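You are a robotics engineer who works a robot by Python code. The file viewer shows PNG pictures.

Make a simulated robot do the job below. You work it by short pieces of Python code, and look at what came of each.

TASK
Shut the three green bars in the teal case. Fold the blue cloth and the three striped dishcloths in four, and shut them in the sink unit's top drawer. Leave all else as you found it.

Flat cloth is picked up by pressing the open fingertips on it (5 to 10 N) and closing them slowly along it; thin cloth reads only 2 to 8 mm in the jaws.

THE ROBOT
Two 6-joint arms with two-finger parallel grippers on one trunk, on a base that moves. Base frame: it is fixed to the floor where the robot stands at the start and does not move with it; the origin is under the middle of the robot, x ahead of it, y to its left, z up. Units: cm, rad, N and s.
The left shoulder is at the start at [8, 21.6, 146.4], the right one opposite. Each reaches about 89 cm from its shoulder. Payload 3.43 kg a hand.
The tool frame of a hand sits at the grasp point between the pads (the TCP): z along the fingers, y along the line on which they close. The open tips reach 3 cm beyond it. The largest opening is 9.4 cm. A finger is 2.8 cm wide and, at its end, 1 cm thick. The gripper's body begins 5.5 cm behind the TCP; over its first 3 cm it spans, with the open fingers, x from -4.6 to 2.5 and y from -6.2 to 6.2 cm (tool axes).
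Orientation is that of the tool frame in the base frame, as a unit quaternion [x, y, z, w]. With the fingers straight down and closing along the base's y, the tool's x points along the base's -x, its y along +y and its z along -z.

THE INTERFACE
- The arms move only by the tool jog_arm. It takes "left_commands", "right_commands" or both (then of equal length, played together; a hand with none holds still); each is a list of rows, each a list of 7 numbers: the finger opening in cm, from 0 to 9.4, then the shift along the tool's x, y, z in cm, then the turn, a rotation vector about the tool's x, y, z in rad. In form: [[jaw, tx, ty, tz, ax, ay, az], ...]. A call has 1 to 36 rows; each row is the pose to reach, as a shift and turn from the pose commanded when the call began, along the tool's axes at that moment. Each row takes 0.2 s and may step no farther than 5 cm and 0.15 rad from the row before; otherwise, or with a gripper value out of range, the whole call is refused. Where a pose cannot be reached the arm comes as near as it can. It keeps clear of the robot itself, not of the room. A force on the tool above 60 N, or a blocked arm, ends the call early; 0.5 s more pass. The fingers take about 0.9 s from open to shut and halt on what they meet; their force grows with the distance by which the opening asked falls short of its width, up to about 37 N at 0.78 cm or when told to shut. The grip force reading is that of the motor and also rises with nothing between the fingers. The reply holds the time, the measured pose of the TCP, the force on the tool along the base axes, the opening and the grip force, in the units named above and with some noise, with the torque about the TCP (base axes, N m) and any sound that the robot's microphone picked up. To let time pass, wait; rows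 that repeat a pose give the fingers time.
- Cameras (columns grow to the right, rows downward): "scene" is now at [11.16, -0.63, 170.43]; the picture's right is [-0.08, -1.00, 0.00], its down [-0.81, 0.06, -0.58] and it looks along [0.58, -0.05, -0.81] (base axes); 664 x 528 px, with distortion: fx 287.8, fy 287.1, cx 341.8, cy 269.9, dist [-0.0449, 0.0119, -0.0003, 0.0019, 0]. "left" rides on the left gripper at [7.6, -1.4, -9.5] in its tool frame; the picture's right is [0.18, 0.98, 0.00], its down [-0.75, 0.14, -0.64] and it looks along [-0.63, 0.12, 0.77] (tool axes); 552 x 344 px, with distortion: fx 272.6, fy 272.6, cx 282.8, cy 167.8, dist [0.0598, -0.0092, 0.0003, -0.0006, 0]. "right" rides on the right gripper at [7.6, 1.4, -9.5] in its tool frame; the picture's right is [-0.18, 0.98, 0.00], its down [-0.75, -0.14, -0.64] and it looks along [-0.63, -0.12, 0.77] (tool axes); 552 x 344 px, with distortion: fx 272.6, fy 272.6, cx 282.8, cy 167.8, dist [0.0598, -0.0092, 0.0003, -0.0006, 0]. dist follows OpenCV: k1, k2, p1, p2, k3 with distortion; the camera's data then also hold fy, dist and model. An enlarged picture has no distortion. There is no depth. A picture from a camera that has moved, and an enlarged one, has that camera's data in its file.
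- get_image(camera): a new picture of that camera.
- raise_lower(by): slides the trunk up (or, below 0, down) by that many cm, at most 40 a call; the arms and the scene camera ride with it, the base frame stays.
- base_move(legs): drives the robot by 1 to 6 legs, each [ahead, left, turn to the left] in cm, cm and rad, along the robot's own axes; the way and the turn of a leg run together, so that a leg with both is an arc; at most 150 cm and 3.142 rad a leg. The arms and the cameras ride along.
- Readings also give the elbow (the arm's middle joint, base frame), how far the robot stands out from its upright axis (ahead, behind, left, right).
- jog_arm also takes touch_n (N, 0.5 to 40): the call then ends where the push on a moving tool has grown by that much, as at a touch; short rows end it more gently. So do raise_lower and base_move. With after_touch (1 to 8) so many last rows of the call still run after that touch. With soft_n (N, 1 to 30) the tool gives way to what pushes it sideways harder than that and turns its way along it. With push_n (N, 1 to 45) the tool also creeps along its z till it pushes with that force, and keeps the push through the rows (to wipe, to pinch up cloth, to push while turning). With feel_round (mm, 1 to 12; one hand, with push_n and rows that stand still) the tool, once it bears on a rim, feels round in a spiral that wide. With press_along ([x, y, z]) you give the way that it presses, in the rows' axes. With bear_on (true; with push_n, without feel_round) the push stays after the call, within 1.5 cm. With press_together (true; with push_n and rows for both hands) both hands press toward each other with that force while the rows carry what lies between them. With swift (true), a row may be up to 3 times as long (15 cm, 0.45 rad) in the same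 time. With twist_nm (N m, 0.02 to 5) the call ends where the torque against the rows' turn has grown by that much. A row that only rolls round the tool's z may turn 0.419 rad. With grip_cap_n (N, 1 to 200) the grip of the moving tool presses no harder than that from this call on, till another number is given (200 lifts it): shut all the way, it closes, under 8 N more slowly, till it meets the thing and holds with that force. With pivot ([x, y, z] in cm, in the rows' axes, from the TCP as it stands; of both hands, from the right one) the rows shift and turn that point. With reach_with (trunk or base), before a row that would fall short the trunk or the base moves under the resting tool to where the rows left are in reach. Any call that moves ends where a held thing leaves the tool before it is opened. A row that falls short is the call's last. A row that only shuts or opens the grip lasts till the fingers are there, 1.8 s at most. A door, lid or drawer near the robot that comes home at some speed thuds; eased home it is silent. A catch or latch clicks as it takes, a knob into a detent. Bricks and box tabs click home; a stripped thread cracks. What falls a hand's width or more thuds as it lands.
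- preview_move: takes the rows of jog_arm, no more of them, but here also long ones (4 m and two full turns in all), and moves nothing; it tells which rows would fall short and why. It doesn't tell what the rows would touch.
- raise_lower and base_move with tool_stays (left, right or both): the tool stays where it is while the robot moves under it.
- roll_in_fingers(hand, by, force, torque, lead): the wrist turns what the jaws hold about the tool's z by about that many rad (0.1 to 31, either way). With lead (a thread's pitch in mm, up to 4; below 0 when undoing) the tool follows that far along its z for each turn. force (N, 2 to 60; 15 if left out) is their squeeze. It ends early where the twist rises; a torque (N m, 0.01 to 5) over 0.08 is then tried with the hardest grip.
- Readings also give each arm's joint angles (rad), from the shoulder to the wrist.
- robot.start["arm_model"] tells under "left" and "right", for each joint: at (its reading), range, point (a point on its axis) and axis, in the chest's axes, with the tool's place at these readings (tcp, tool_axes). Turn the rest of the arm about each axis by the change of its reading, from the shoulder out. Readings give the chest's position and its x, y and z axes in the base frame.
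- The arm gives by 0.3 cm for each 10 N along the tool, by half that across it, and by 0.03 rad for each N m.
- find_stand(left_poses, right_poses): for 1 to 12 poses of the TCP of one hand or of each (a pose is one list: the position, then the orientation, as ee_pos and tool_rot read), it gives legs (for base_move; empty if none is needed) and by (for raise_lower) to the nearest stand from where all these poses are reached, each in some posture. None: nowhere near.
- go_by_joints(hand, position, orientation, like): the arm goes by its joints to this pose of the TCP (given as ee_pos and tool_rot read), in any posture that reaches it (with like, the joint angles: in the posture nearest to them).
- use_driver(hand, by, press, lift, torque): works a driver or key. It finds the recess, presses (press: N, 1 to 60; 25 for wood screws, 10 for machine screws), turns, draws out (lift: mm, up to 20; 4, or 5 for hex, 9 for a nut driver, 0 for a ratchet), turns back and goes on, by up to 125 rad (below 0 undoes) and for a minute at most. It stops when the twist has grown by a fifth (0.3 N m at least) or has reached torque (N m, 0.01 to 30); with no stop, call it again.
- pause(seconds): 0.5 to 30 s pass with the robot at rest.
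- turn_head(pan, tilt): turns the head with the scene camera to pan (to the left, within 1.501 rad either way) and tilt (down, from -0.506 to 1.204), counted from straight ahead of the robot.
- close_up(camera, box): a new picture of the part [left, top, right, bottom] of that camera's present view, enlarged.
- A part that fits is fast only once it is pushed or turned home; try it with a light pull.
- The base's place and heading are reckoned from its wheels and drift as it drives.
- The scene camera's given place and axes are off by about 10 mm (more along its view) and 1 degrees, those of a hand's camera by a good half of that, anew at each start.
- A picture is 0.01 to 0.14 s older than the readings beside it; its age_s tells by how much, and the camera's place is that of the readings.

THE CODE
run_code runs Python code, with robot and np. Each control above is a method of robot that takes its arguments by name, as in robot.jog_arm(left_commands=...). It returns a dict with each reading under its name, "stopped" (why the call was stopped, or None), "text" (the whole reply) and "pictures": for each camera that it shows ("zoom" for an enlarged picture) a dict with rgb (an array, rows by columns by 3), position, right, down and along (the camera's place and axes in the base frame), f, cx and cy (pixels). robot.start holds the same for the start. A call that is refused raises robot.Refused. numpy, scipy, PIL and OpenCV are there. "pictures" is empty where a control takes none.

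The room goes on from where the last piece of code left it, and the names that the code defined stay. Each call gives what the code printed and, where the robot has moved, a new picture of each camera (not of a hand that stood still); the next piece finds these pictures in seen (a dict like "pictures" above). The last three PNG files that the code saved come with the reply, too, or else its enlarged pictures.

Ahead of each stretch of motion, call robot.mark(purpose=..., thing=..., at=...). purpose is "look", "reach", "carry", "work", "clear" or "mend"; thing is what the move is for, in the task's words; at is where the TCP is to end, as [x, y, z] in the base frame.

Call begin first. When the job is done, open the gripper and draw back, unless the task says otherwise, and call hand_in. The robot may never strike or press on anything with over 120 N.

Request:
begin()

```text
The code runs in /workdir/runs/start0.
time_s: 0.0
left_ee_pos: [53.86, 15.83, 94.06]
left_tool_rot: [0.0, 1.0, 0.0, 0.0]
left_contact_force: [0.0, 0.0, 0.0]
left_ft_torque: [0.0, 0.0, 0.0]
left_opening: 9.41
left_finger_force: 0.0
left_joint angles: [-0.124, 0.3, 0.0, 1.438, 0.0, -1.738, 0.124]
left_elbow: [22.2, 19.8, 112.9]
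right_ee_pos: [39.89, -23.06, 99.7]
right_tool_rot: [0.001, 1.0, 0.001, 0.001]
right_contact_force: [0.0, 0.0, 0.0]
right_ft_torque: [0.0, 0.0, 0.0]
right_opening: 9.41
right_finger_force: 0.1
right_joint angles: [0.047, -0.059, 0.0, 2.07, 0.002, -2.009, -0.045]
right_elbow: [9.6, -21.6, 110.0]
trunk travel left (down, up): [-79.6, 4.4]
robot x, y, heading: [0.24, -0.19, 0.004]
stands out: [58.0, 33.0, 30.0, 30.0]
chest position: [0.03, 0.0, 146.41]
chest axes: [[1.0, 0.0, -0.0002], [0.0, 1.0, 0.0], [0.0002, 0.0, 1.0]]
head pan, tilt: [-0.079, 0.949]
at 0 s; pictures: scene, right, left
```

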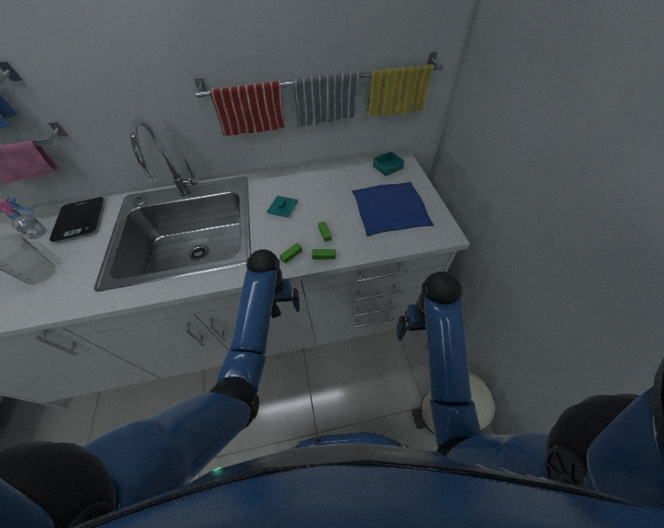

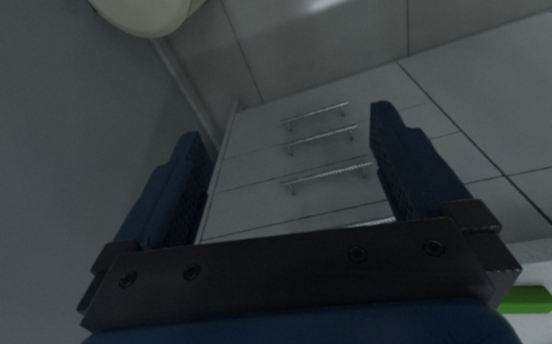

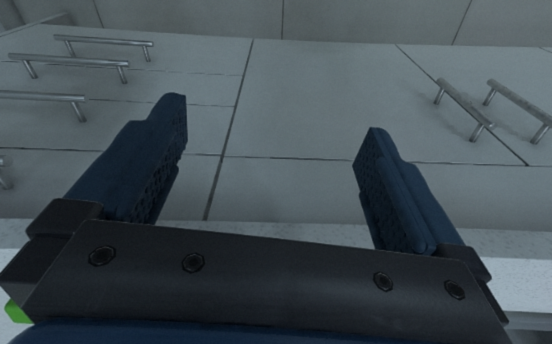

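```python
import json
from PIL import Image
print({k:(v if k not in('pictures',) else '...') for k,v in robot.start.items()})
s=robot.start['pictures']['scene']
print({k:v for k,v in s.items() if k!='rgb'})
z=robot.close_up(camera='scene',box=[250,130,480,300])
print({k:v for k,v in z['pictures']['zoom'].items() if k!='rgb'})
z=robot.close_up(camera='scene',box=[180,30,460,160])
z=robot.close_up(camera='scene',box=[280,230,500,400])
```

```text
{'stopped': None, 'text': 'time_s: 0.0\nleft_ee_pos: [53.86, 15.83, 94.06]\nleft_tool_rot: [0.0, 1.0, 0.0, 0.0]\nleft_contact_force: [0.0, 0.0, 0.0]\nleft_ft_torque: [0.0, 0.0, 0.0]\nleft_opening: 9.41\nleft_finger_force: 0.0\nleft_joint angles: [-0.124, 0.3, 0.0, 1.438, 0.0, -1.738, 0.124]\nleft_elbow: [22.2, 19.8, 112.9]\nright_ee_pos: [39.89, -23.06, 99.7]\nright_tool_rot: [0.001, 1.0, 0.001, 0.001]\nright_contact_force: [0.0, 0.0, 0.0]\nright_ft_torque: [0.0, 0.0, 0.0]\nright_opening: 9.41\nright_finger_force: 0.1\nright_joint angles: [0.047, -0.059, 0.0, 2.07, 0.002, -2.009, -0.045]\nright_elbow: [9.6, -21.6, 110.0]\ntrunk travel left (down, up): [-79.6, 4.4]\nrobot x, y, heading: [0.24, -0.19, 0.004]\nstands out: [58.0, 33.0, 30.0, 30.0]\nchest position: [0.03, 0.0, 146.41]\nchest axes: [[1.0, 0.0, -0.0002], [0.0, 1.0, 0.0], [0.0002, 0.0, 1.0]]\nhead pan, tilt: [-0.079, 0.949]', 'time_s': 0.0, 'left_ee_pos': [53.86, 15.83, 94.06], 'left_tool_rot': [0.0, 1.0, 0.0, 0.0], 'left_contact_force': [0.0, 0.0, 0.0], 'left_ft_torque': [0.0, 0.0, 0.0], 'left_opening': 9.41, 'left_finger_force': 0.0, 'left_joint angles': [-0.124, 0.3, 0.0, 1.438, 0.0, -1.738, 0.124], 'left_elbow': [22.2, 19.8, 112.9], 'right_ee_pos': [39.89, -23.06, 99.7], 'right_tool_rot': [0.001, 1.0, 0.001, 0.001], 'right_contact_force': [0.0, 0.0, 0.0], 'right_ft_torque':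 [0.0, 0.0, 0.0], 'right_opening': 9.41, 'right_finger_force': 0.1, 'right_joint angles': [0.047, -0.059, 0.0, 2.07, 0.002, -2.009, -0.045], 'right_elbow': [9.6, -21.6, 110.0], 'trunk travel left (down, up)': [-79.6, 4.4], 'robot x, y, heading': [0.24, -0.19, 0.004], 'stands out': [58.0, 33.0, 30.0, 30.0], 'chest position': [0.03, 0.0, 146.41], 'chest axes': [[1.0, 0.0, -0.0002], [0.0, 1.0, 0.0], [0.0002, 0.0, 1.0]], 'head pan, tilt': [-0.079, 0.949], 'pictures': '...', 'arm_model': {'left': {'at': [-0.12444, 0.30055, 0.0, 1.43885, 0.0, -1.73905, 0.12444], 'range': [[-1.8675, 1.8675], [-1.15192, 2.16421], [0.0, 0.0], [0.03491, 2.56563], [-2.86234, 2.86234], [-2.00713, 2.00713], [-3.00197, 3.00197]], 'point': [[7.97, 21.57, 10.21], [7.97, 21.57, 0.02], [11.17, 21.17, -10.36], [22.13, 19.79, -33.5], [32.69, 18.47, -35.44], [53.81, 15.83, -31.81], [53.82, 15.83, -38.81]], 'axis': [[-0.0002, 0.0, 1.0], [-0.1241, -0.9923, 0.0], [0.0, 0.0, 0.0], [-0.1241, -0.9923, 0.0], [-0.9781, 0.1223, -0.1681], [-0.1241, -0.9923, -0.0001], [-0.0006, 0.0, 1.0]], 'slides': [False, False, False, False, False, False, False], 'tcp': [53.83, 15.83, -52.31], 'tool_axes': [[-1.0, -0.0001, -0.0006], [-0.0001, 1.0, 0.0], [0.0006, 0.0, -1.0]]}, 'right': {'at': [0.04747, -0.05864, 0.0, 2.07031, 0.00122, -2.00975, -0.0452], 'range': [[-1.8675, 1.8675], [-1.15192, 2.16421], [0.0, 0.0], [0.03491, 2.56563], [-2.86234, 2.86234], [-2.00713, 2.00713], [-3.00197, 3.00197]], 'point': [[7.97, -21.56, 10.21], [7.97, -21.56, 0.02], [7.34, -21.53, -10.83], [9.55, -21.64, -36.38], [20.3, -22.15, -35.38], [39.81, -23.07, -26.17], [39.82, -23.07, -33.17]], 'axis': [[0.0002, 0.0, -1.0], [-0.0474, -0.9989, 0.0], [0.0, 0.0, 0.0], [-0.0474, -0.9989, 0.0], [0.9033, -0.0429, 0.4269], [-0.0469, -0.9989, -0.0011], [0.0021, 0.001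, -1.0]], 'slides': [False, False, False, False, False, False, False], 'tcp': [39.85, -23.05, -46.67], 'tool_axes': [[-1.0, 0.0017, -0.0021], [0.0017, 1.0, 0.001], [0.0021, 0.001, -1.0]]}}}
{'position': array([ 11.16,  -0.63, 170.43]), 'right': array([-0.0776, -0.997 ,  0.    ]), 'down': array([-0.8106,  0.0631, -0.5822]), 'along': array([ 0.5804, -0.0452, -0.8131]), 'f': 287.8, 'cx': 341.8, 'cy': 269.9, 'fy': 287.1, 'dist': array([-0.0449,  0.0119, -0.0003,  0.0019,  0.    ]), 'model': 'radial', 'age_s': 0.084}
{'position': array([ 11.16,  -0.63, 170.43]), 'right': array([-0.0776, -0.997 ,  0.    ]), 'down': array([-0.8106,  0.0631, -0.5822]), 'along': array([ 0.5804, -0.0452, -0.8131]), 'f': 817.6, 'cx': 265.3, 'cy': 420.9, 'age_s': 0.084}
at 0 s; pictures: 002_zoom.png, 003_zoom.png, 004_zoom.png
```

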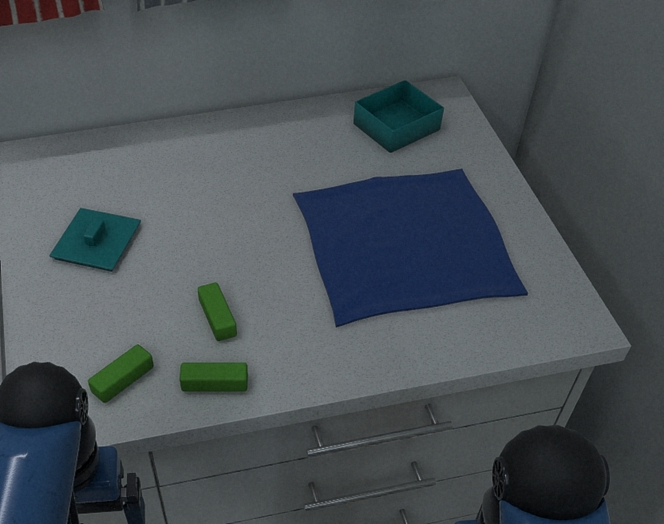

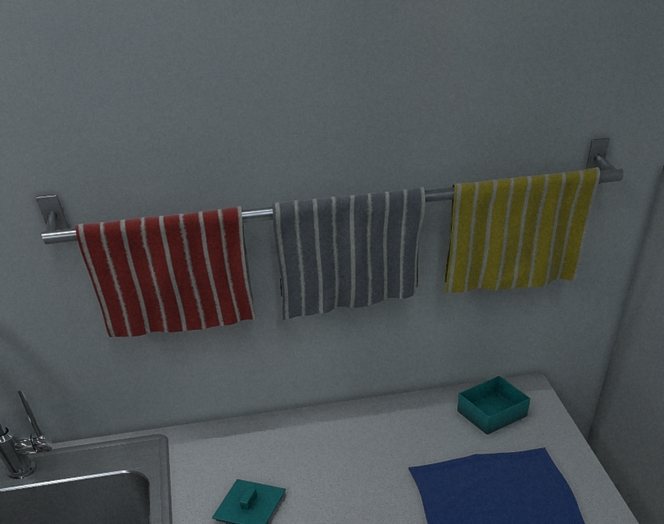

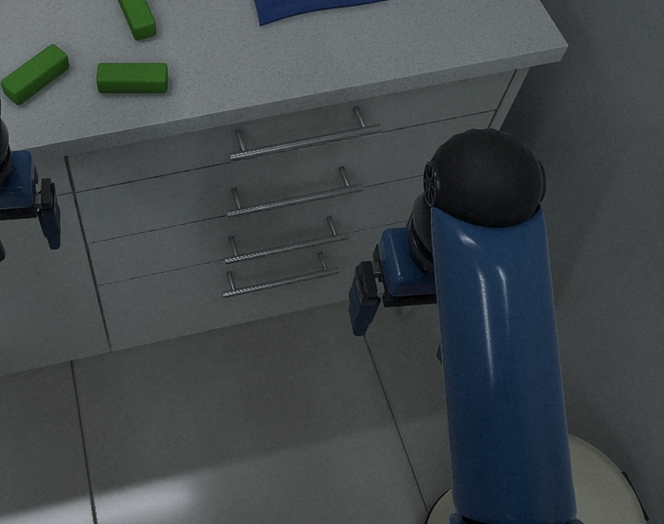

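```python
import cv2
from scipy.spatial.transform import Rotation as Rot, Slerp
np.set_printoptions(precision=2,suppress=True,linewidth=150)
def K_(p): return np.array([[p['f'],0,p['cx']],[0,p.get('fy',p['f']),p['cy']],[0,0,1.]])
def Rc(p):
    M=np.array([p['right'],p['down'],p['along']],float).T
    u,_,vt=np.linalg.svd(M); return u@vt
def ray(p,u,v):
    d=np.array(p['dist'],float) if p.get('dist') is not None else np.zeros(5)
    x=cv2.undistortPoints(np.array([[[u,v]]],float),K_(p),d)[0,0]
    r=Rc(p)@np.array([x[0],x[1],1.]); return np.array(p['position'],float),r/np.linalg.norm(r)
def onz(p,u,v,z):
    o,r=ray(p,u,v); return o+r*(z-o[2])/r[2]
def onplane(p,u,v,P0,n):
    o,r=ray(p,u,v); return o+r*np.dot(np.array(P0)-o,n)/np.dot(r,n)
def proj(p,P):
    P=np.atleast_2d(np.array(P,float)); X=(P-p['position'])@Rc(p)
    d=np.array(p['dist'],float) if p.get('dist') is not None else np.zeros(5)
    return cv2.projectPoints(X,np.zeros(3),np.zeros(3),K_(p),d)[0][:,0,:]
def tri(*obs):
    A=np.zeros((3,3));b=np.zeros(3);rs=[]
    for p,u,v in obs:
        o,r=ray(p,u,v);M=np.eye(3)-np.outer(r,r);A+=M;b+=M@o;rs.append((o,M))
    X=np.linalg.solve(A,b); return X,[round(float(np.linalg.norm(M@(X-o))),2) for o,M in rs]
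def enh(rgb,g=0.7):
    a=rgb.astype(float)/255; a=a/max(np.percentile(a,99.5),0.2); return (np.clip(a,0,1)**g*255).astype(np.uint8)
def show(p,name,scale=2,g=0.8):
    im=enh(p['rgb'],g); im=cv2.resize(im,None,fx=scale,fy=scale,interpolation=cv2.INTER_CUBIC); Image.fromarray(im).save(name+'.png')
def zoom(cam,box): return robot.close_up(camera=cam,box=[int(b) for b in box])['pictures']['zoom']
S0=robot.start['pictures']
z1=zoom('scene',[360,135,420,183]); z2=zoom('scene',[255,182,315,230]); z3=zoom('scene',[0,40,150,200])
for z,n in((z1,'a'),(z2,'b'),(z3,'c')): show(z,n,1)
```

```text
at 0 s; pictures: a.png, b.png, c.png
```

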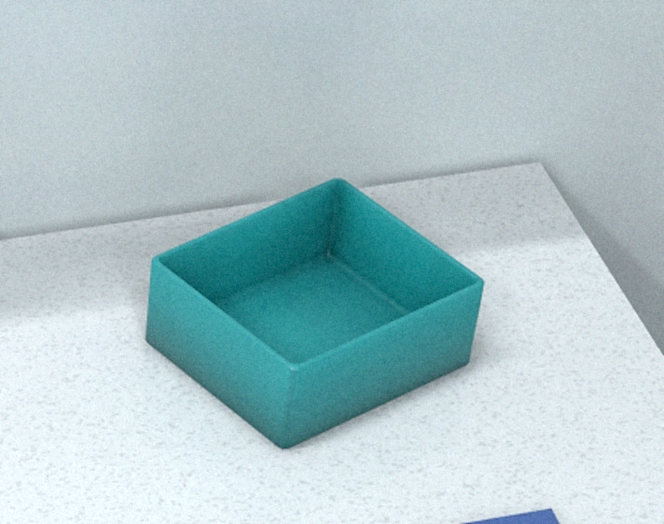

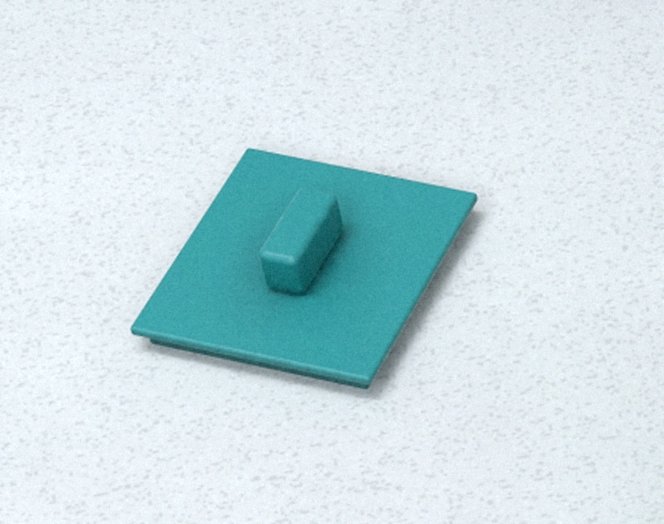

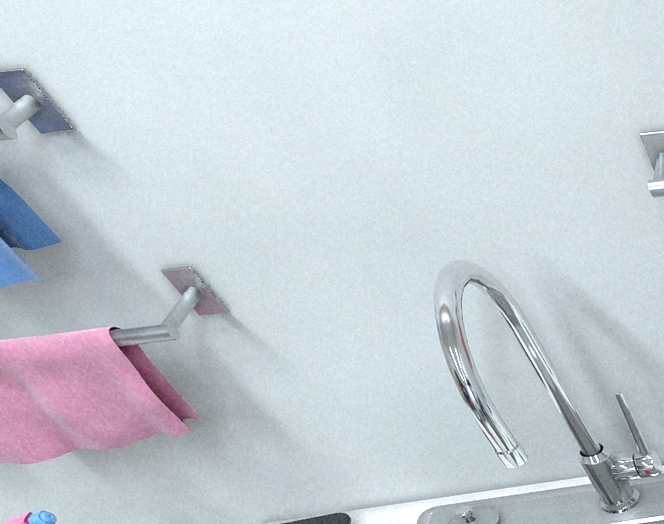

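```python
robot.mark(purpose='look',thing='blue cloth',at=[53.9,15.8,94.1])
r=robot.turn_head(pan=0.65,tilt=0.65)
print(r['text'])
S1=robot.get_image(camera='scene')['pictures']['scene']
show(S1,'a',2)
```

```text
time_s: 1.5
left_ee_pos: [53.86, 15.84, 94.06]
left_tool_rot: [0.0, 1.0, 0.0, 0.0]
left_contact_force: [0.0, 0.0, 0.0]
left_ft_torque: [0.01, 0.0, 0.0]
left_opening: 9.41
left_finger_force: 0.2
left_joint angles: [-0.124, 0.3, 0.0, 1.438, 0.0, -1.738, 0.124]
left_elbow: [22.2, 19.8, 112.9]
right_ee_pos: [39.89, -23.05, 99.7]
right_tool_rot: [0.001, 1.0, 0.001, 0.001]
right_contact_force: [-0.1, 0.0, 0.0]
right_ft_torque: [0.0, -0.01, -0.01]
right_opening: 9.41
right_finger_force: 0.1
right_joint angles: [0.047, -0.059, 0.0, 2.07, 0.002, -2.011, -0.045]
right_elbow: [9.6, -21.6, 110.0]
trunk travel left (down, up): [-79.6, 4.4]
robot x, y, heading: [0.24, -0.19, 0.004]
stands out: [58.0, 33.0, 30.0, 30.0]
chest position: [0.03, 0.0, 146.41]
chest axes: [[1.0, 0.0, -0.0002], [0.0, 1.0, 0.0], [0.0002, 0.0, 1.0]]
head pan, tilt: [0.649, 0.651]
at 1 s; pictures: scene, a.png
```

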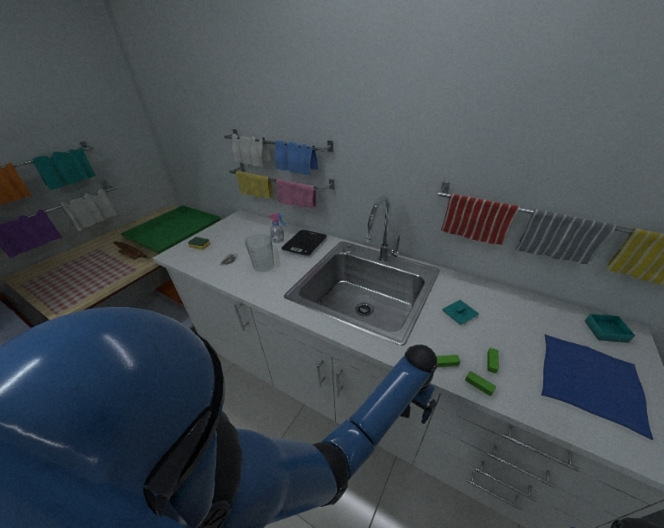

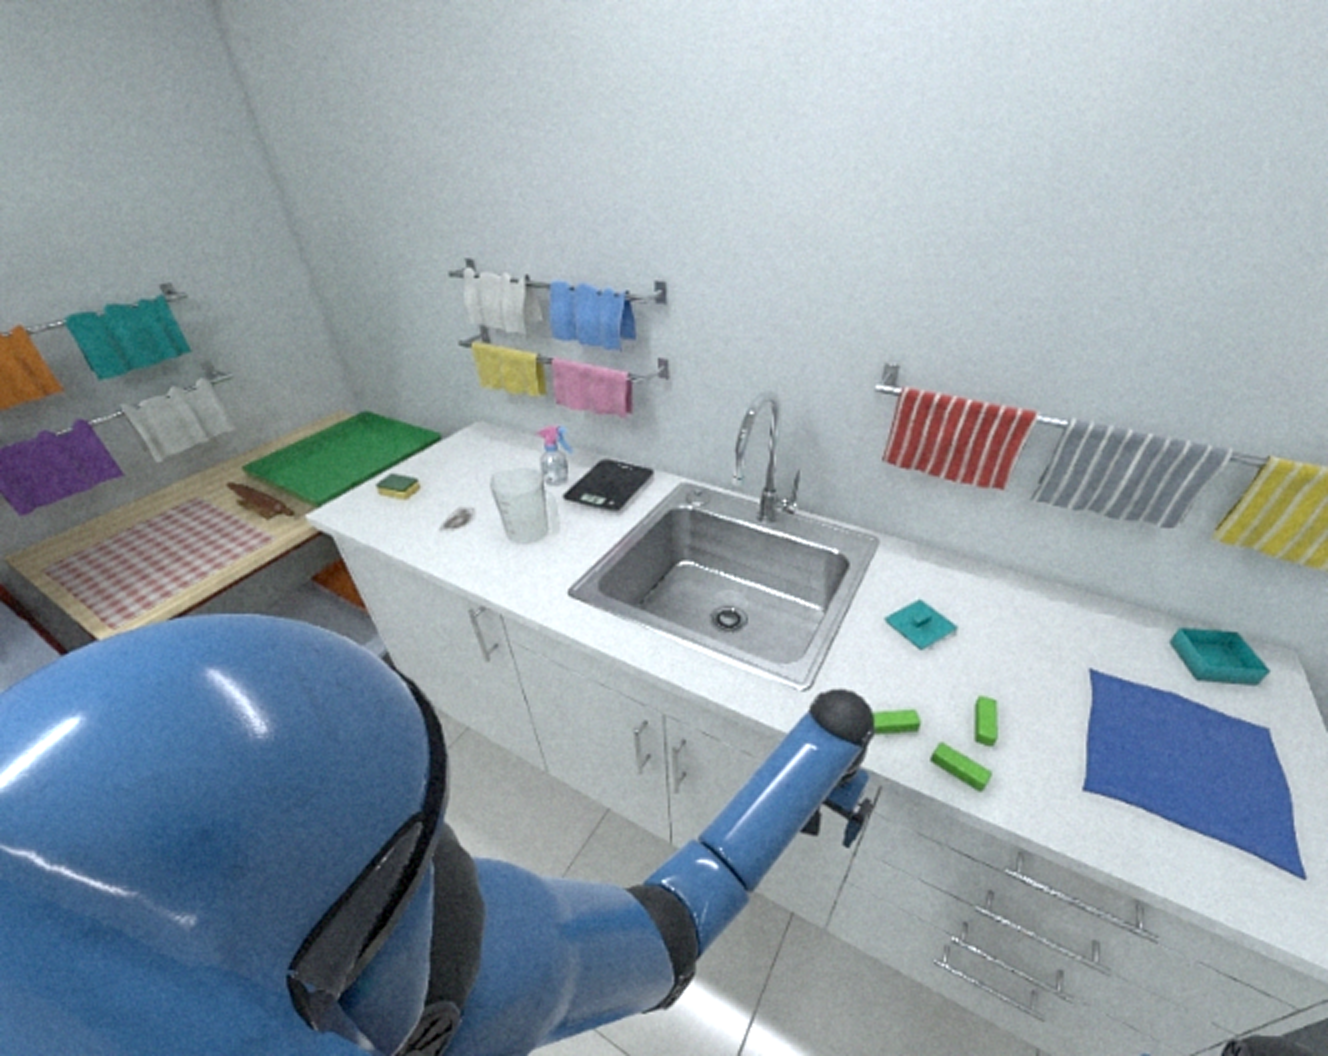

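```python
print({k:v for k,v in S1.items() if k!='rgb'})
za=zoom('scene',[215,120,345,220]); show(za,'a',1)
show(S0['left'],'b',2); show(S0['right'],'c',2)
for c in('left','right'): print({k:v for k,v in S0[c].items() if k!='rgb'})
```

```text
{'position': array([ 10.9 ,   5.98, 173.14]), 'right': array([ 0.61, -0.8 , -0.  ]), 'down': array([-0.48, -0.37, -0.8 ]), 'along': array([ 0.63,  0.48, -0.61]), 'f': 287.8, 'cx': 341.8, 'cy': 269.9, 'fy': 287.1, 'dist': array([-0.04,  0.01, -0.  ,  0.  ,  0.  ]), 'model': 'radial', 'age_s': 0.099}
{'position': array([ 46.1 ,  14.4 , 103.61]), 'right': array([-0.18,  0.98, -0.  ]), 'down': array([0.75, 0.14, 0.64]), 'along': array([ 0.63,  0.12, -0.77]), 'f': 272.6, 'cx': 282.8, 'cy': 167.8, 'fy': 272.6, 'dist': array([ 0.06, -0.01,  0.  , -0.  ,  0.  ]), 'model': 'radial', 'age_s': 0.079}
{'position': array([ 32.29, -21.62, 109.24]), 'right': array([0.19, 0.98, 0.  ]), 'down': array([ 0.75, -0.14,  0.64]), 'along': array([ 0.63, -0.12, -0.77]), 'f': 272.6, 'cx': 282.8, 'cy': 167.8, 'fy': 272.6, 'dist': array([ 0.06, -0.01,  0.  , -0.  ,  0.  ]), 'model': 'radial', 'age_s': 0.104}
at 1 s; pictures: a.png, b.png, c.png
```

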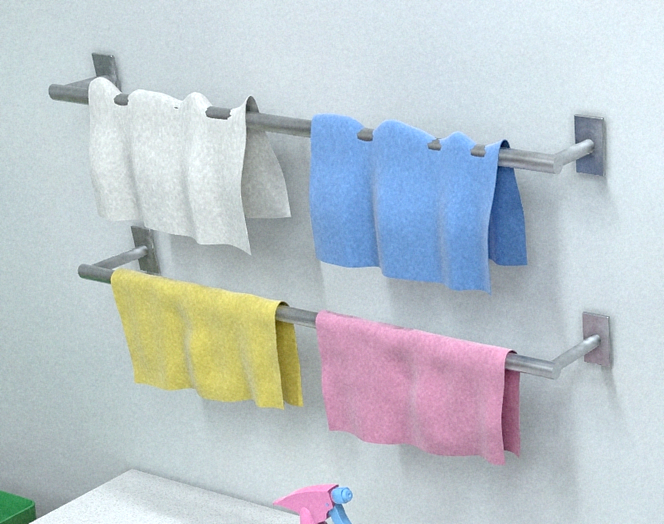

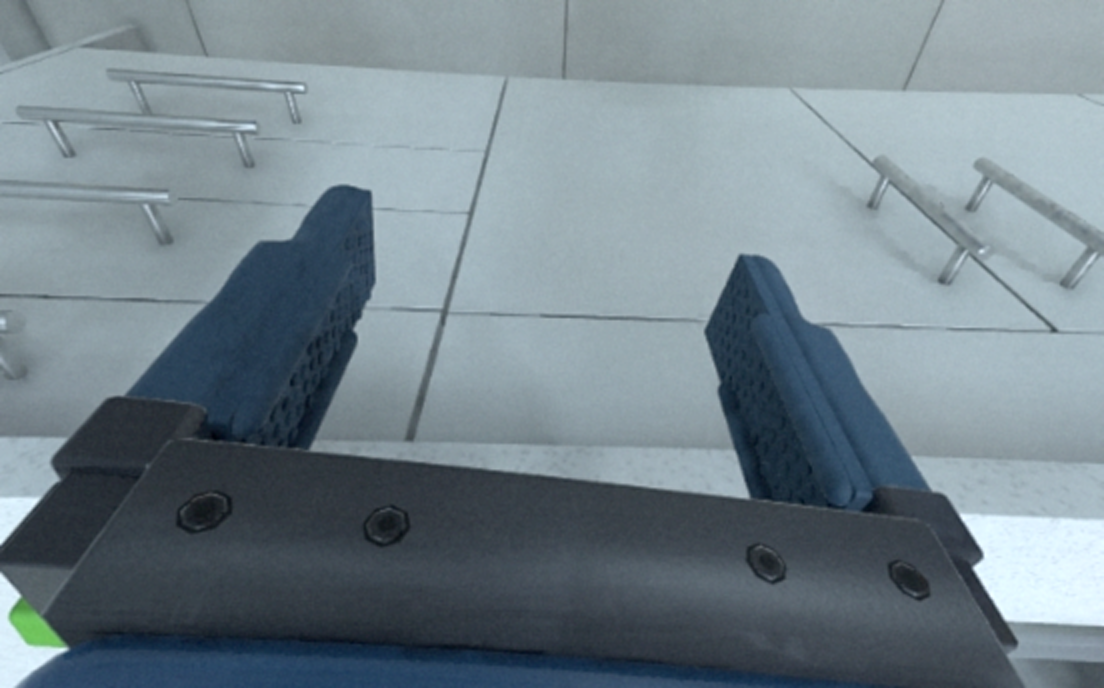

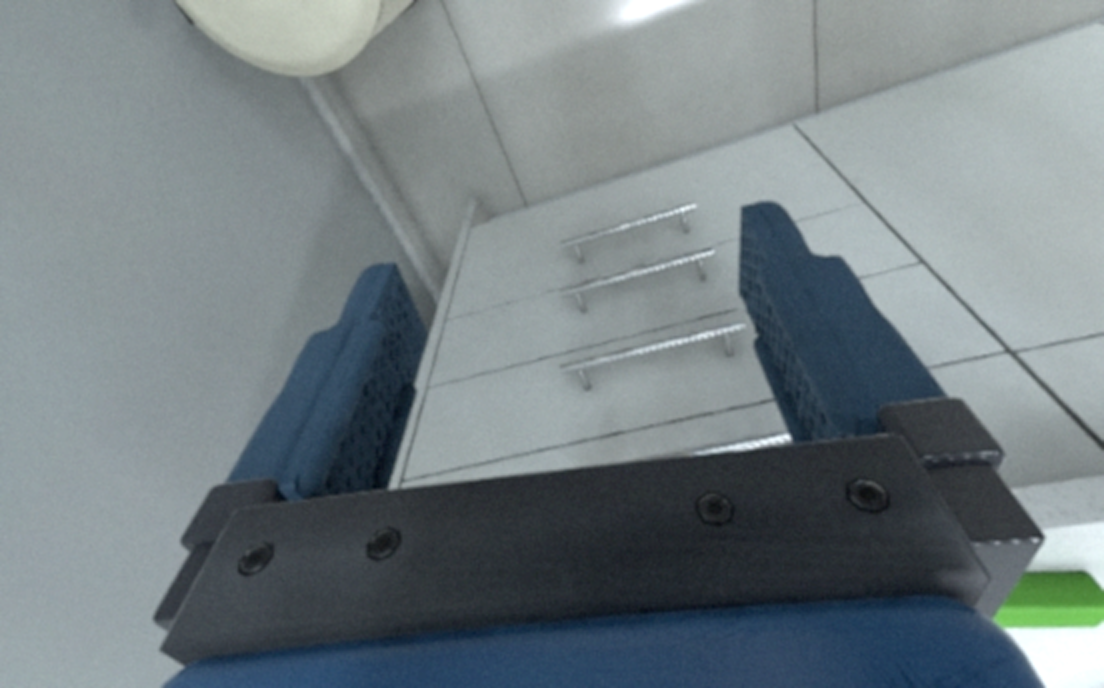

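```python
robot.mark(purpose='look',thing='green bars and teal case',at=[53.9,15.8,94.1])
r=robot.turn_head(pan=-0.12,tilt=0.82)
S2=robot.get_image(camera='scene')['pictures']['scene']
# handle ends, triangulated from both hands
L=S0['left'];R=S0['right']
print('h4 left end',tri((L,306/2,88/2),(R,697/2,207/2)))
print('h4 right end',tri((L,108/2,74/2),(R,563/2,244/2)))
print('h3 left end',tri((L,258/2,127/2),(R,714/2,252/2)))
print('h3 right end',tri((L,17/2,112/2),(R,560/2,294/2)))
print('h2 left end',tri((L,170/2,197/2),(R,745/2,326/2)))
print('seam',tri((L,443/2,312/2),(R,1010/2,351/2)))
zb=zoom('scene',[250,240,350,320]); show(zb,'a',1)
zr=zoom('right',[460,240,552,344]); show(zr,'b',1)
zl=zoom('left',[0,240,100,344]); show(zl,'c',1)
```

```text
h4 left end (array([ 69.7 , -10.16,  39.83]), [0.41, 0.41])
h4 right end (array([ 71.93, -29.43,  40.48]), [0.07, 0.07])
h3 left end (array([ 69.71, -10.3 ,  51.69]), [0.32, 0.32])
h3 right end (array([ 72.13, -29.82,  52.34]), [0.11, 0.11])
h2 left end (array([ 69.54, -10.27,  66.31]), [0.22, 0.22])
seam (array([71.05, 10.17, 72.8 ]), [0.11, 0.11])
at 3 s; pictures: scene, a.png, b.png, c.png
```

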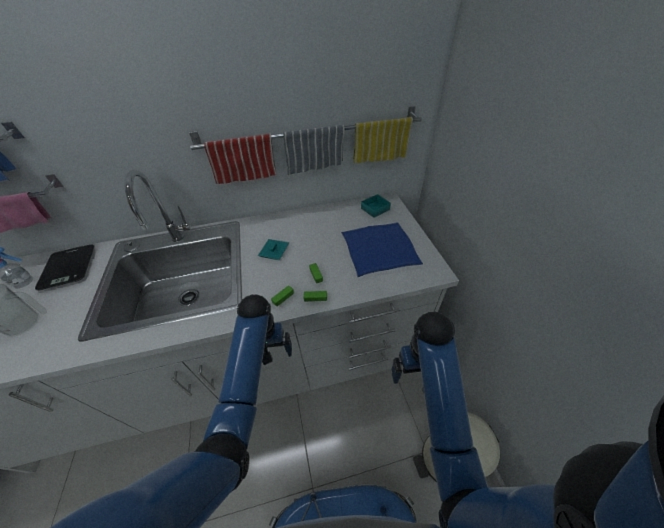

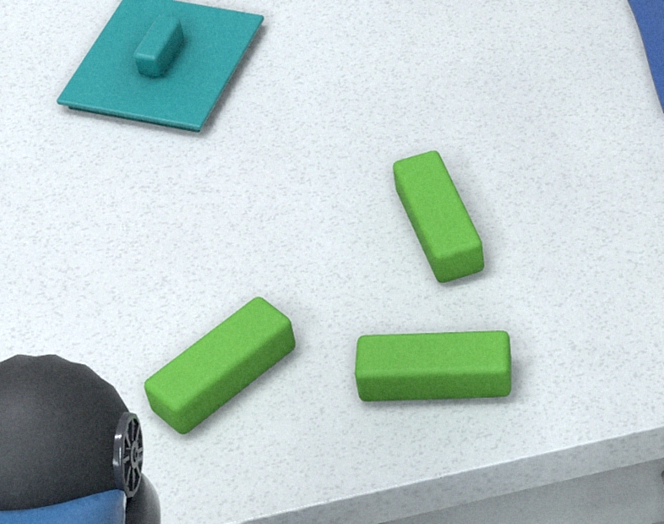

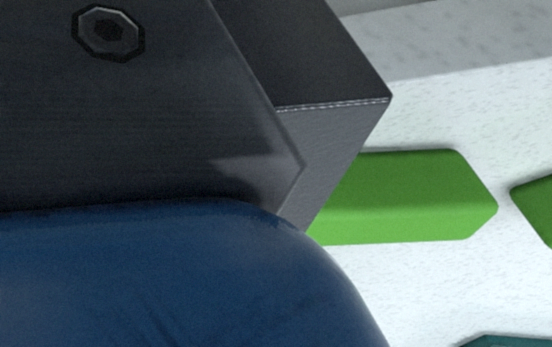

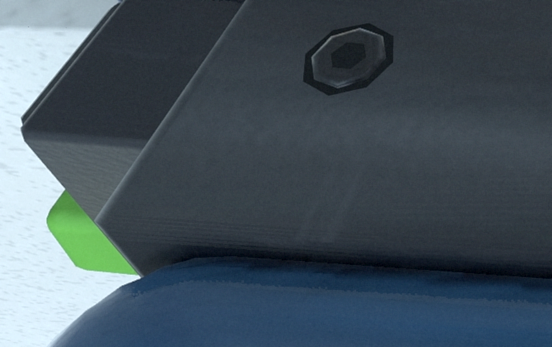

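```python
print(tri((zb,357,368),(zr,498,207)))
print(tri((zb,360,401),(zr,457,149)))
print(tri((zb,359,337),(zr,466,238)))
print(tri((zb,510,364),(zl,47,220)))
print(tri((zb,508,331),(zl,77,267)))
# counter front top edge from left camera vs scene
zf=zoom('scene',[300,250,470,380]); show(zf,'a',1)
for Z in (86,88,90,92):
    print(Z,[onz(L,u/2,v/2,Z) for u,v in((20,497),(1090,518))],[onz(zb,u,v,Z) for u,v in((245,521),(660,429))], onz(zr,545,59,Z))
```

```text
(array([73.6 ,  4.84, 93.06]), [0.27, 0.27])
(array([73.23,  4.81, 90.85]), [0.12, 0.12])
(array([75.77,  4.57, 93.14]), [0.12, 0.12])
(array([73.3 , -3.33, 93.01]), [0.11, 0.11])
(array([75.44, -3.36, 93.21]), [0.18, 0.18])
86 [array([76.72, -8.96, 86.  ]), array([68.07, 47.78, 86.  ])] [array([69.72, 11.49, 86.  ]), array([ 73.04, -11.58,  86.  ])] [75.91 12.5  86.  ]
88 [array([73.25, -6.31, 88.  ]), array([65.57, 43.99, 88.  ])] [array([68.37, 11.2 , 88.  ]), array([ 71.62, -11.34,  88.  ])] [72.16  9.56 88.  ]
90 [array([69.77, -3.66, 90.  ]), array([63.08, 40.2 , 90.  ])] [array([67.02, 10.9 , 90.  ]), array([ 70.19, -11.09,  90.  ])] [68.4   6.62 90.  ]
92 [array([66.29, -1.  , 92.  ]), array([60.58, 36.41, 92.  ])] [array([65.67, 10.61, 92.  ]), array([ 68.76, -10.85,  92.  ])] [64.65  3.69 92.  ]
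at 3 s; pictures: a.png
```

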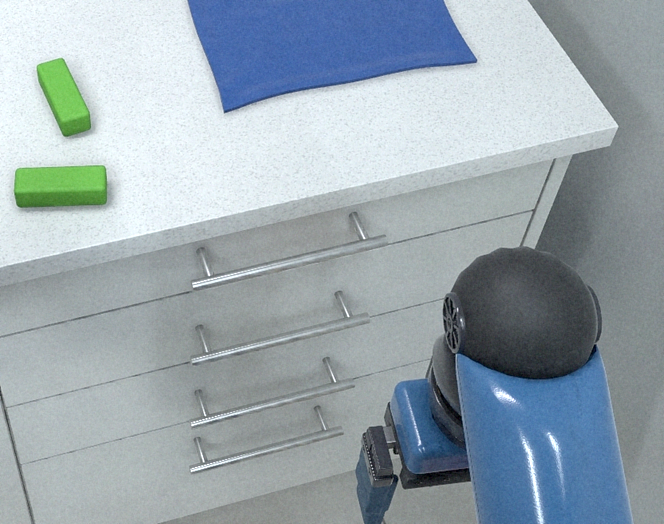

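```python
def ortho(p,z,xr,yr,res=10,name=None,grid=5,F=None,g=0.8):
    # picture: up=+x, left=+y ; F=(origin,angle) optional frame
    xs=np.arange(xr[1],xr[0],-1/res); ys=np.arange(yr[1],yr[0],-1/res)
    X,Y=np.meshgrid(xs,ys,indexing='ij')
    P=np.stack([X.ravel(),Y.ravel(),np.full(X.size,z)],1)
    if F is not None: P=F(P)
    uv=proj(p,P).reshape(X.shape+(2,)).astype(np.float32)
    im=cv2.remap(enh(p['rgb'],g),uv[...,0],uv[...,1],cv2.INTER_CUBIC)
    if grid:
        ov=im.copy()
        for x in np.arange(np.ceil(xr[0]/grid)*grid,xr[1],grid):
            r=int(round((xr[1]-x)*res)); cv2.line(ov,(0,r),(im.shape[1],r),(255,0,0),1); cv2.putText(im,'%g'%x,(2,r-2),0,0.4,(0,0,0),1);cv2.putText(ov,'%g'%x,(2,r-2),0,0.4,(0,0,0),1)
        for y in np.arange(np.ceil(yr[0]/grid)*grid,yr[1],grid):
            c=int(round((yr[1]-y)*res)); cv2.line(ov,(c,0),(c,im.shape[0]),(255,0,0),1); cv2.putText(im,'%g'%y,(c+2,12),0,0.4,(0,0,0),1);cv2.putText(ov,'%g'%y,(c+2,12),0,0.4,(0,0,0),1)
        im=cv2.addWeighted(im,0.7,ov,0.3,0)
    if name: Image.fromarray(im).save(name+'.png')
    return im
zt=zoom('scene',[225,150,475,350])
ortho(zt,90.4,(55,140),(-65,40),10,'a')
zrail=zoom('scene',[180,85,440,235]); show(zrail,'b',2)
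```

```text
at 3 s; pictures: a.png, b.png
```

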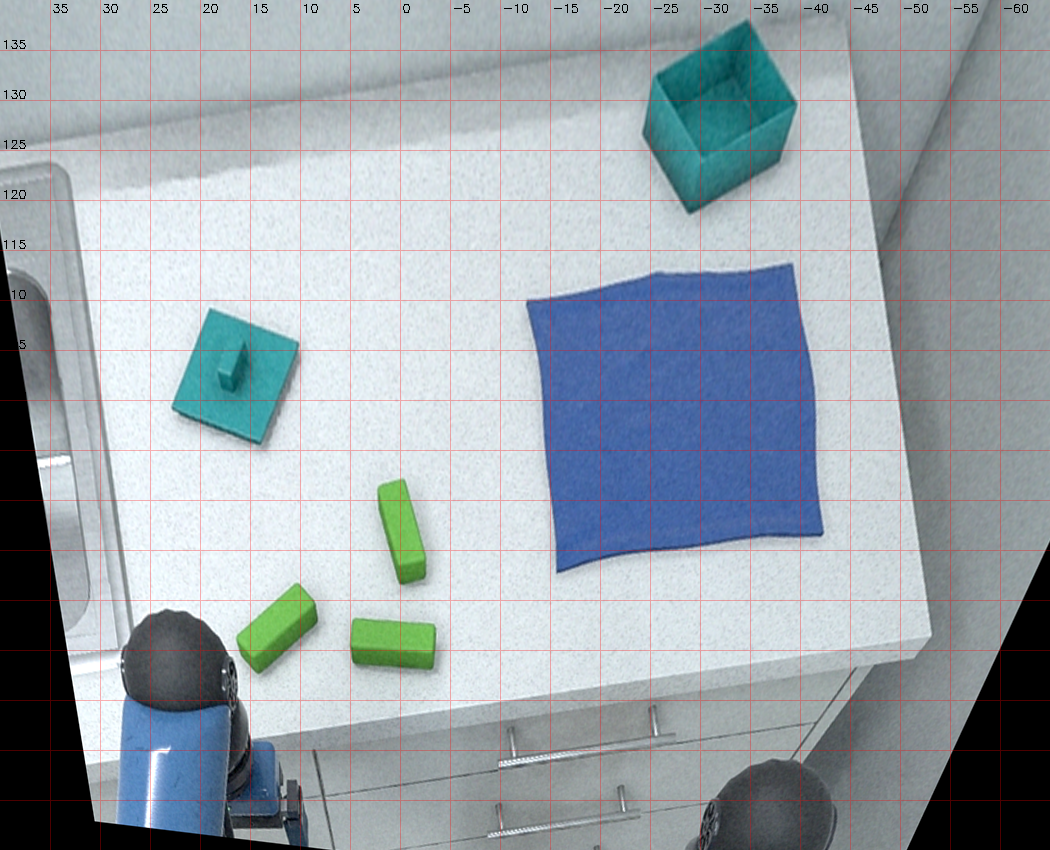

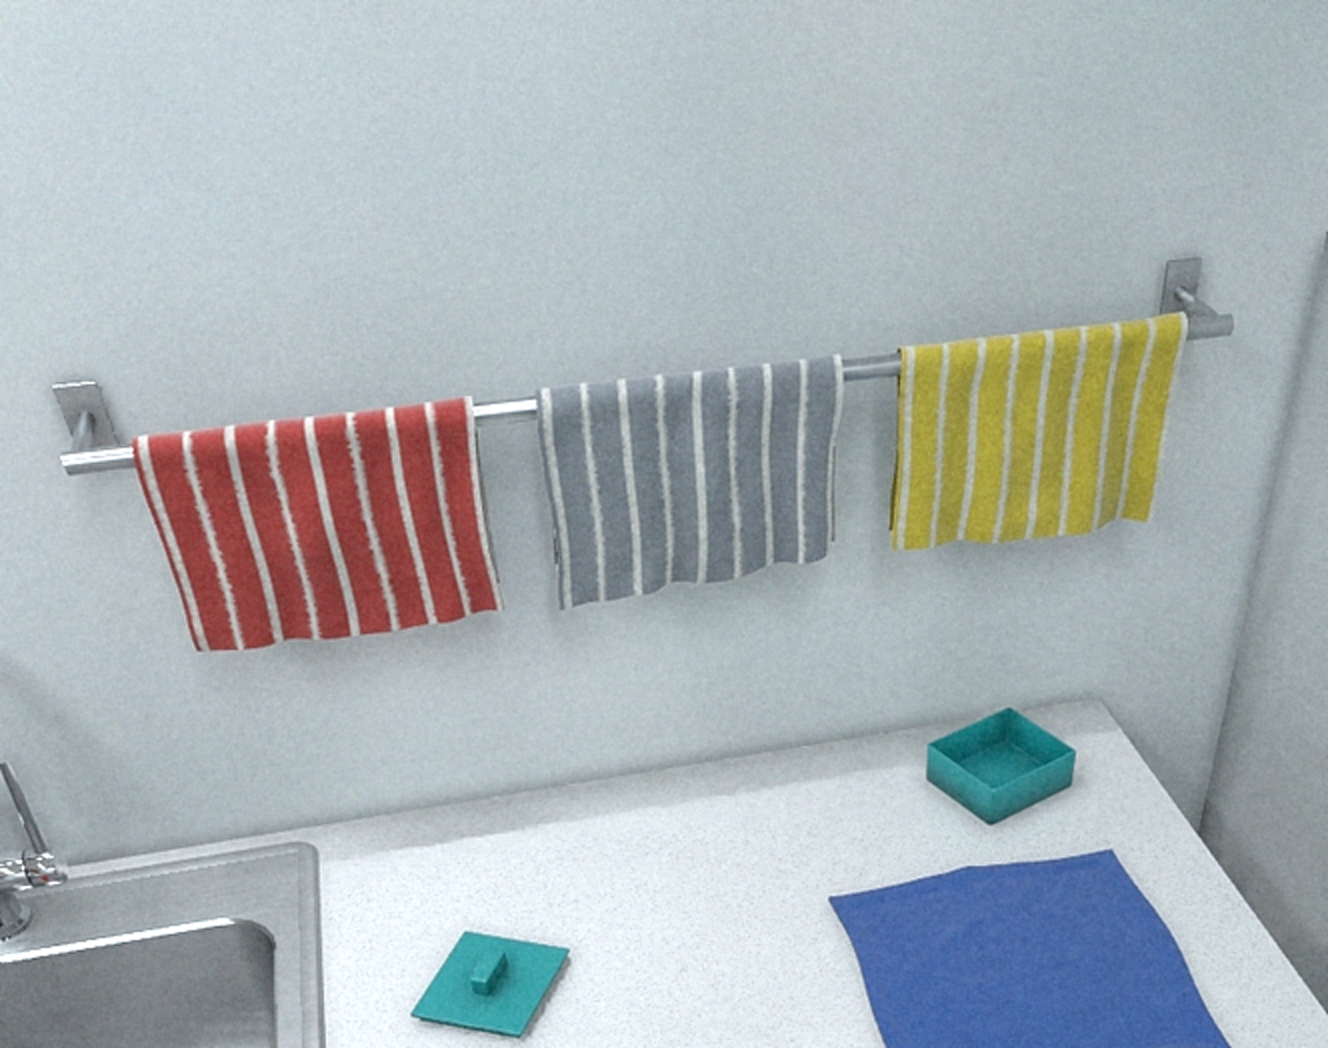

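```python
TH=0.151
def c2b(P,th=None):
    th=TH if th is None else th
    P=np.array(P,float); return P@Rot.from_euler('z',th).as_matrix().T
def b2c(P,th=None):
    th=TH if th is None else th
    P=np.array(P,float); return P@Rot.from_euler('z',th).as_matrix()
nU=c2b([1,0,0])
W0=c2b([130.1,0,0])
for n,(u,v) in dict(Lrod=(87,417),Rrod=(1181,293)).items(): print(n,b2c(onplane(zrail,u/2,v/2,W0,nU)))
zr_=onplane(zrail,87/2,417/2,W0,nU)[2]
for n,(u,v) in dict(Lend=(64,463),Rend=(1231,324),mid=(505,409),mid2=(870,367)).items(): print(n,b2c(onz(zrail,u/2,v/2,zr_)))
Ur=b2c(onz(zrail,505/2,409/2,zr_))[0]
for n,(u,v) in dict(r1=(135,440),r2=(472,398),r3=(196,650),r4=(502,609),g1=(538,391),g2=(841,356),g3=(560,609),g4=(832,558),y1=(901,349),y2=(1186,314),y3=(893,549),y4=(1147,520)).items(): print(n,b2c(onplane(zrail,u/2,v/2,c2b([Ur-1,0,0]),nU)))
print('corner',b2c(onplane(zrail,1205/2,810/2,W0,nU)),b2c(onplane(zrail,1325/2,245/2,W0,nU)))
print('floor wall',[b2c(onz(R,u/2,v/2,0)) for u,v in((335,80),(445,275))])
# case
pts=dict(near=(293,367),left=(153,258),far=(339,178),right=(484,281))
bot=dict(near=(285,448),left=(146,342),right=(470,362))
for k in bot:
    B=onz(z1,*bot[k],90.4); o,rr=ray(z1,*pts[k]); t=np.dot((B-o)[:2],rr[:2])/np.dot(rr[:2],rr[:2]); print(k,B,o+t*rr)
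C=np.array([onz(z1,*pts[k],94.5) for k in pts]); print(C,[np.linalg.norm(C[i]-C[(i+1)%4]) for i in range(4)],b2c(C.mean(0)))
Ld=np.array([onz(z2,u,v,91.5) for u,v in((132,329),(249,149),(478,195),(370,381))]); print(Ld,[np.linalg.norm(Ld[i]-Ld[(i+1)%4]) for i in range(4)],Ld.mean(0))
print('bin',[b2c(onz(S2,u,v,z)) for z in(30,45) for u,v in((424,455),(462,412),(500,450))])
print('base front',[onz(S2,345,487,z) for z in (20,30,40)])
```

```text
Lrod [130.1   20.92 128.17]
Rrod [130.1  -66.44 128.94]
Lend [122.29  21.9  128.17]
Rend [124.49 -68.45 128.17]
mid [123.31  -8.84 128.17]
mid2 [123.73 -37.21 128.17]
r1 [122.31  16.85 129.18]
r2 [122.31  -6.57 129.57]
r3 [122.31  17.76 113.09]
r4 [122.31  -5.98 113.08]
g1 [122.31 -11.36 129.57]
g2 [122.31 -34.45 129.75]
g3 [122.31 -10.6  112.41]
g4 [122.31 -33.74 113.68]
y1 [122.31 -39.24 129.79]
y2 [122.31 -63.   130.14]
y3 [122.31 -39.12 113.75]
y4 [122.31 -62.58 113.3 ]
corner [130.1  -80.24  73.31] [130.1  -79.18 131.56]
floor wall [array([ 42.89, -76.28,   0.  ]), array([ 87.88, -77.4 ,   0.  ])]
near [118.6  -28.79  90.4 ] [118.64 -28.64  94.3 ]
left [126.42 -23.99  90.4 ] [126.43 -23.93  94.46]
right [123.91 -37.77  90.4 ] [123.93 -37.69  94.31]
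[[118.36 -28.57  94.5 ]
 [126.38 -23.92  94.5 ]
 [131.66 -32.85  94.5 ]
 [123.65 -37.6   94.5 ]] [np.float64(9.26483105697642), np.float64(10.371693775426275), np.float64(9.305317813295133), np.float64(10.467410062393437)] [118.96 -49.19  94.5 ]
[[ 97.98  22.64  91.5 ]
 [107.73  18.88  91.5 ]
 [104.38  10.03  91.5 ]
 [ 94.58  13.83  91.5 ]] [np.float64(10.447439784795872), np.float64(9.469898439634369), np.float64(10.514489851905038), np.float64(9.446879911911973)] [101.17  16.34  91.5 ]
bin [array([ 25.65, -42.91,  30.  ]), array([ 36.64, -67.75,  30.  ]), array([ 18.15, -75.27,  30.  ]), array([ 24.17, -38.67,  45.  ]), array([ 34.  , -60.88,  45.  ]), array([ 17.46, -67.6 ,  45.  ])]
base front [array([25.74, -3.99, 20.  ]), array([24.83, -3.8 , 30.  ]), array([23.92, -3.61, 40.  ])]
at 3 s; pictures: none, as the robot has not moved
```

```python
za=zoom('scene',[250,360,530,528]); show(za,'a',2)
zq=zoom('right',[60,0,260,120]); show(zq,'b',1)
```

```text
at 3 s; pictures: a.png, b.png
```

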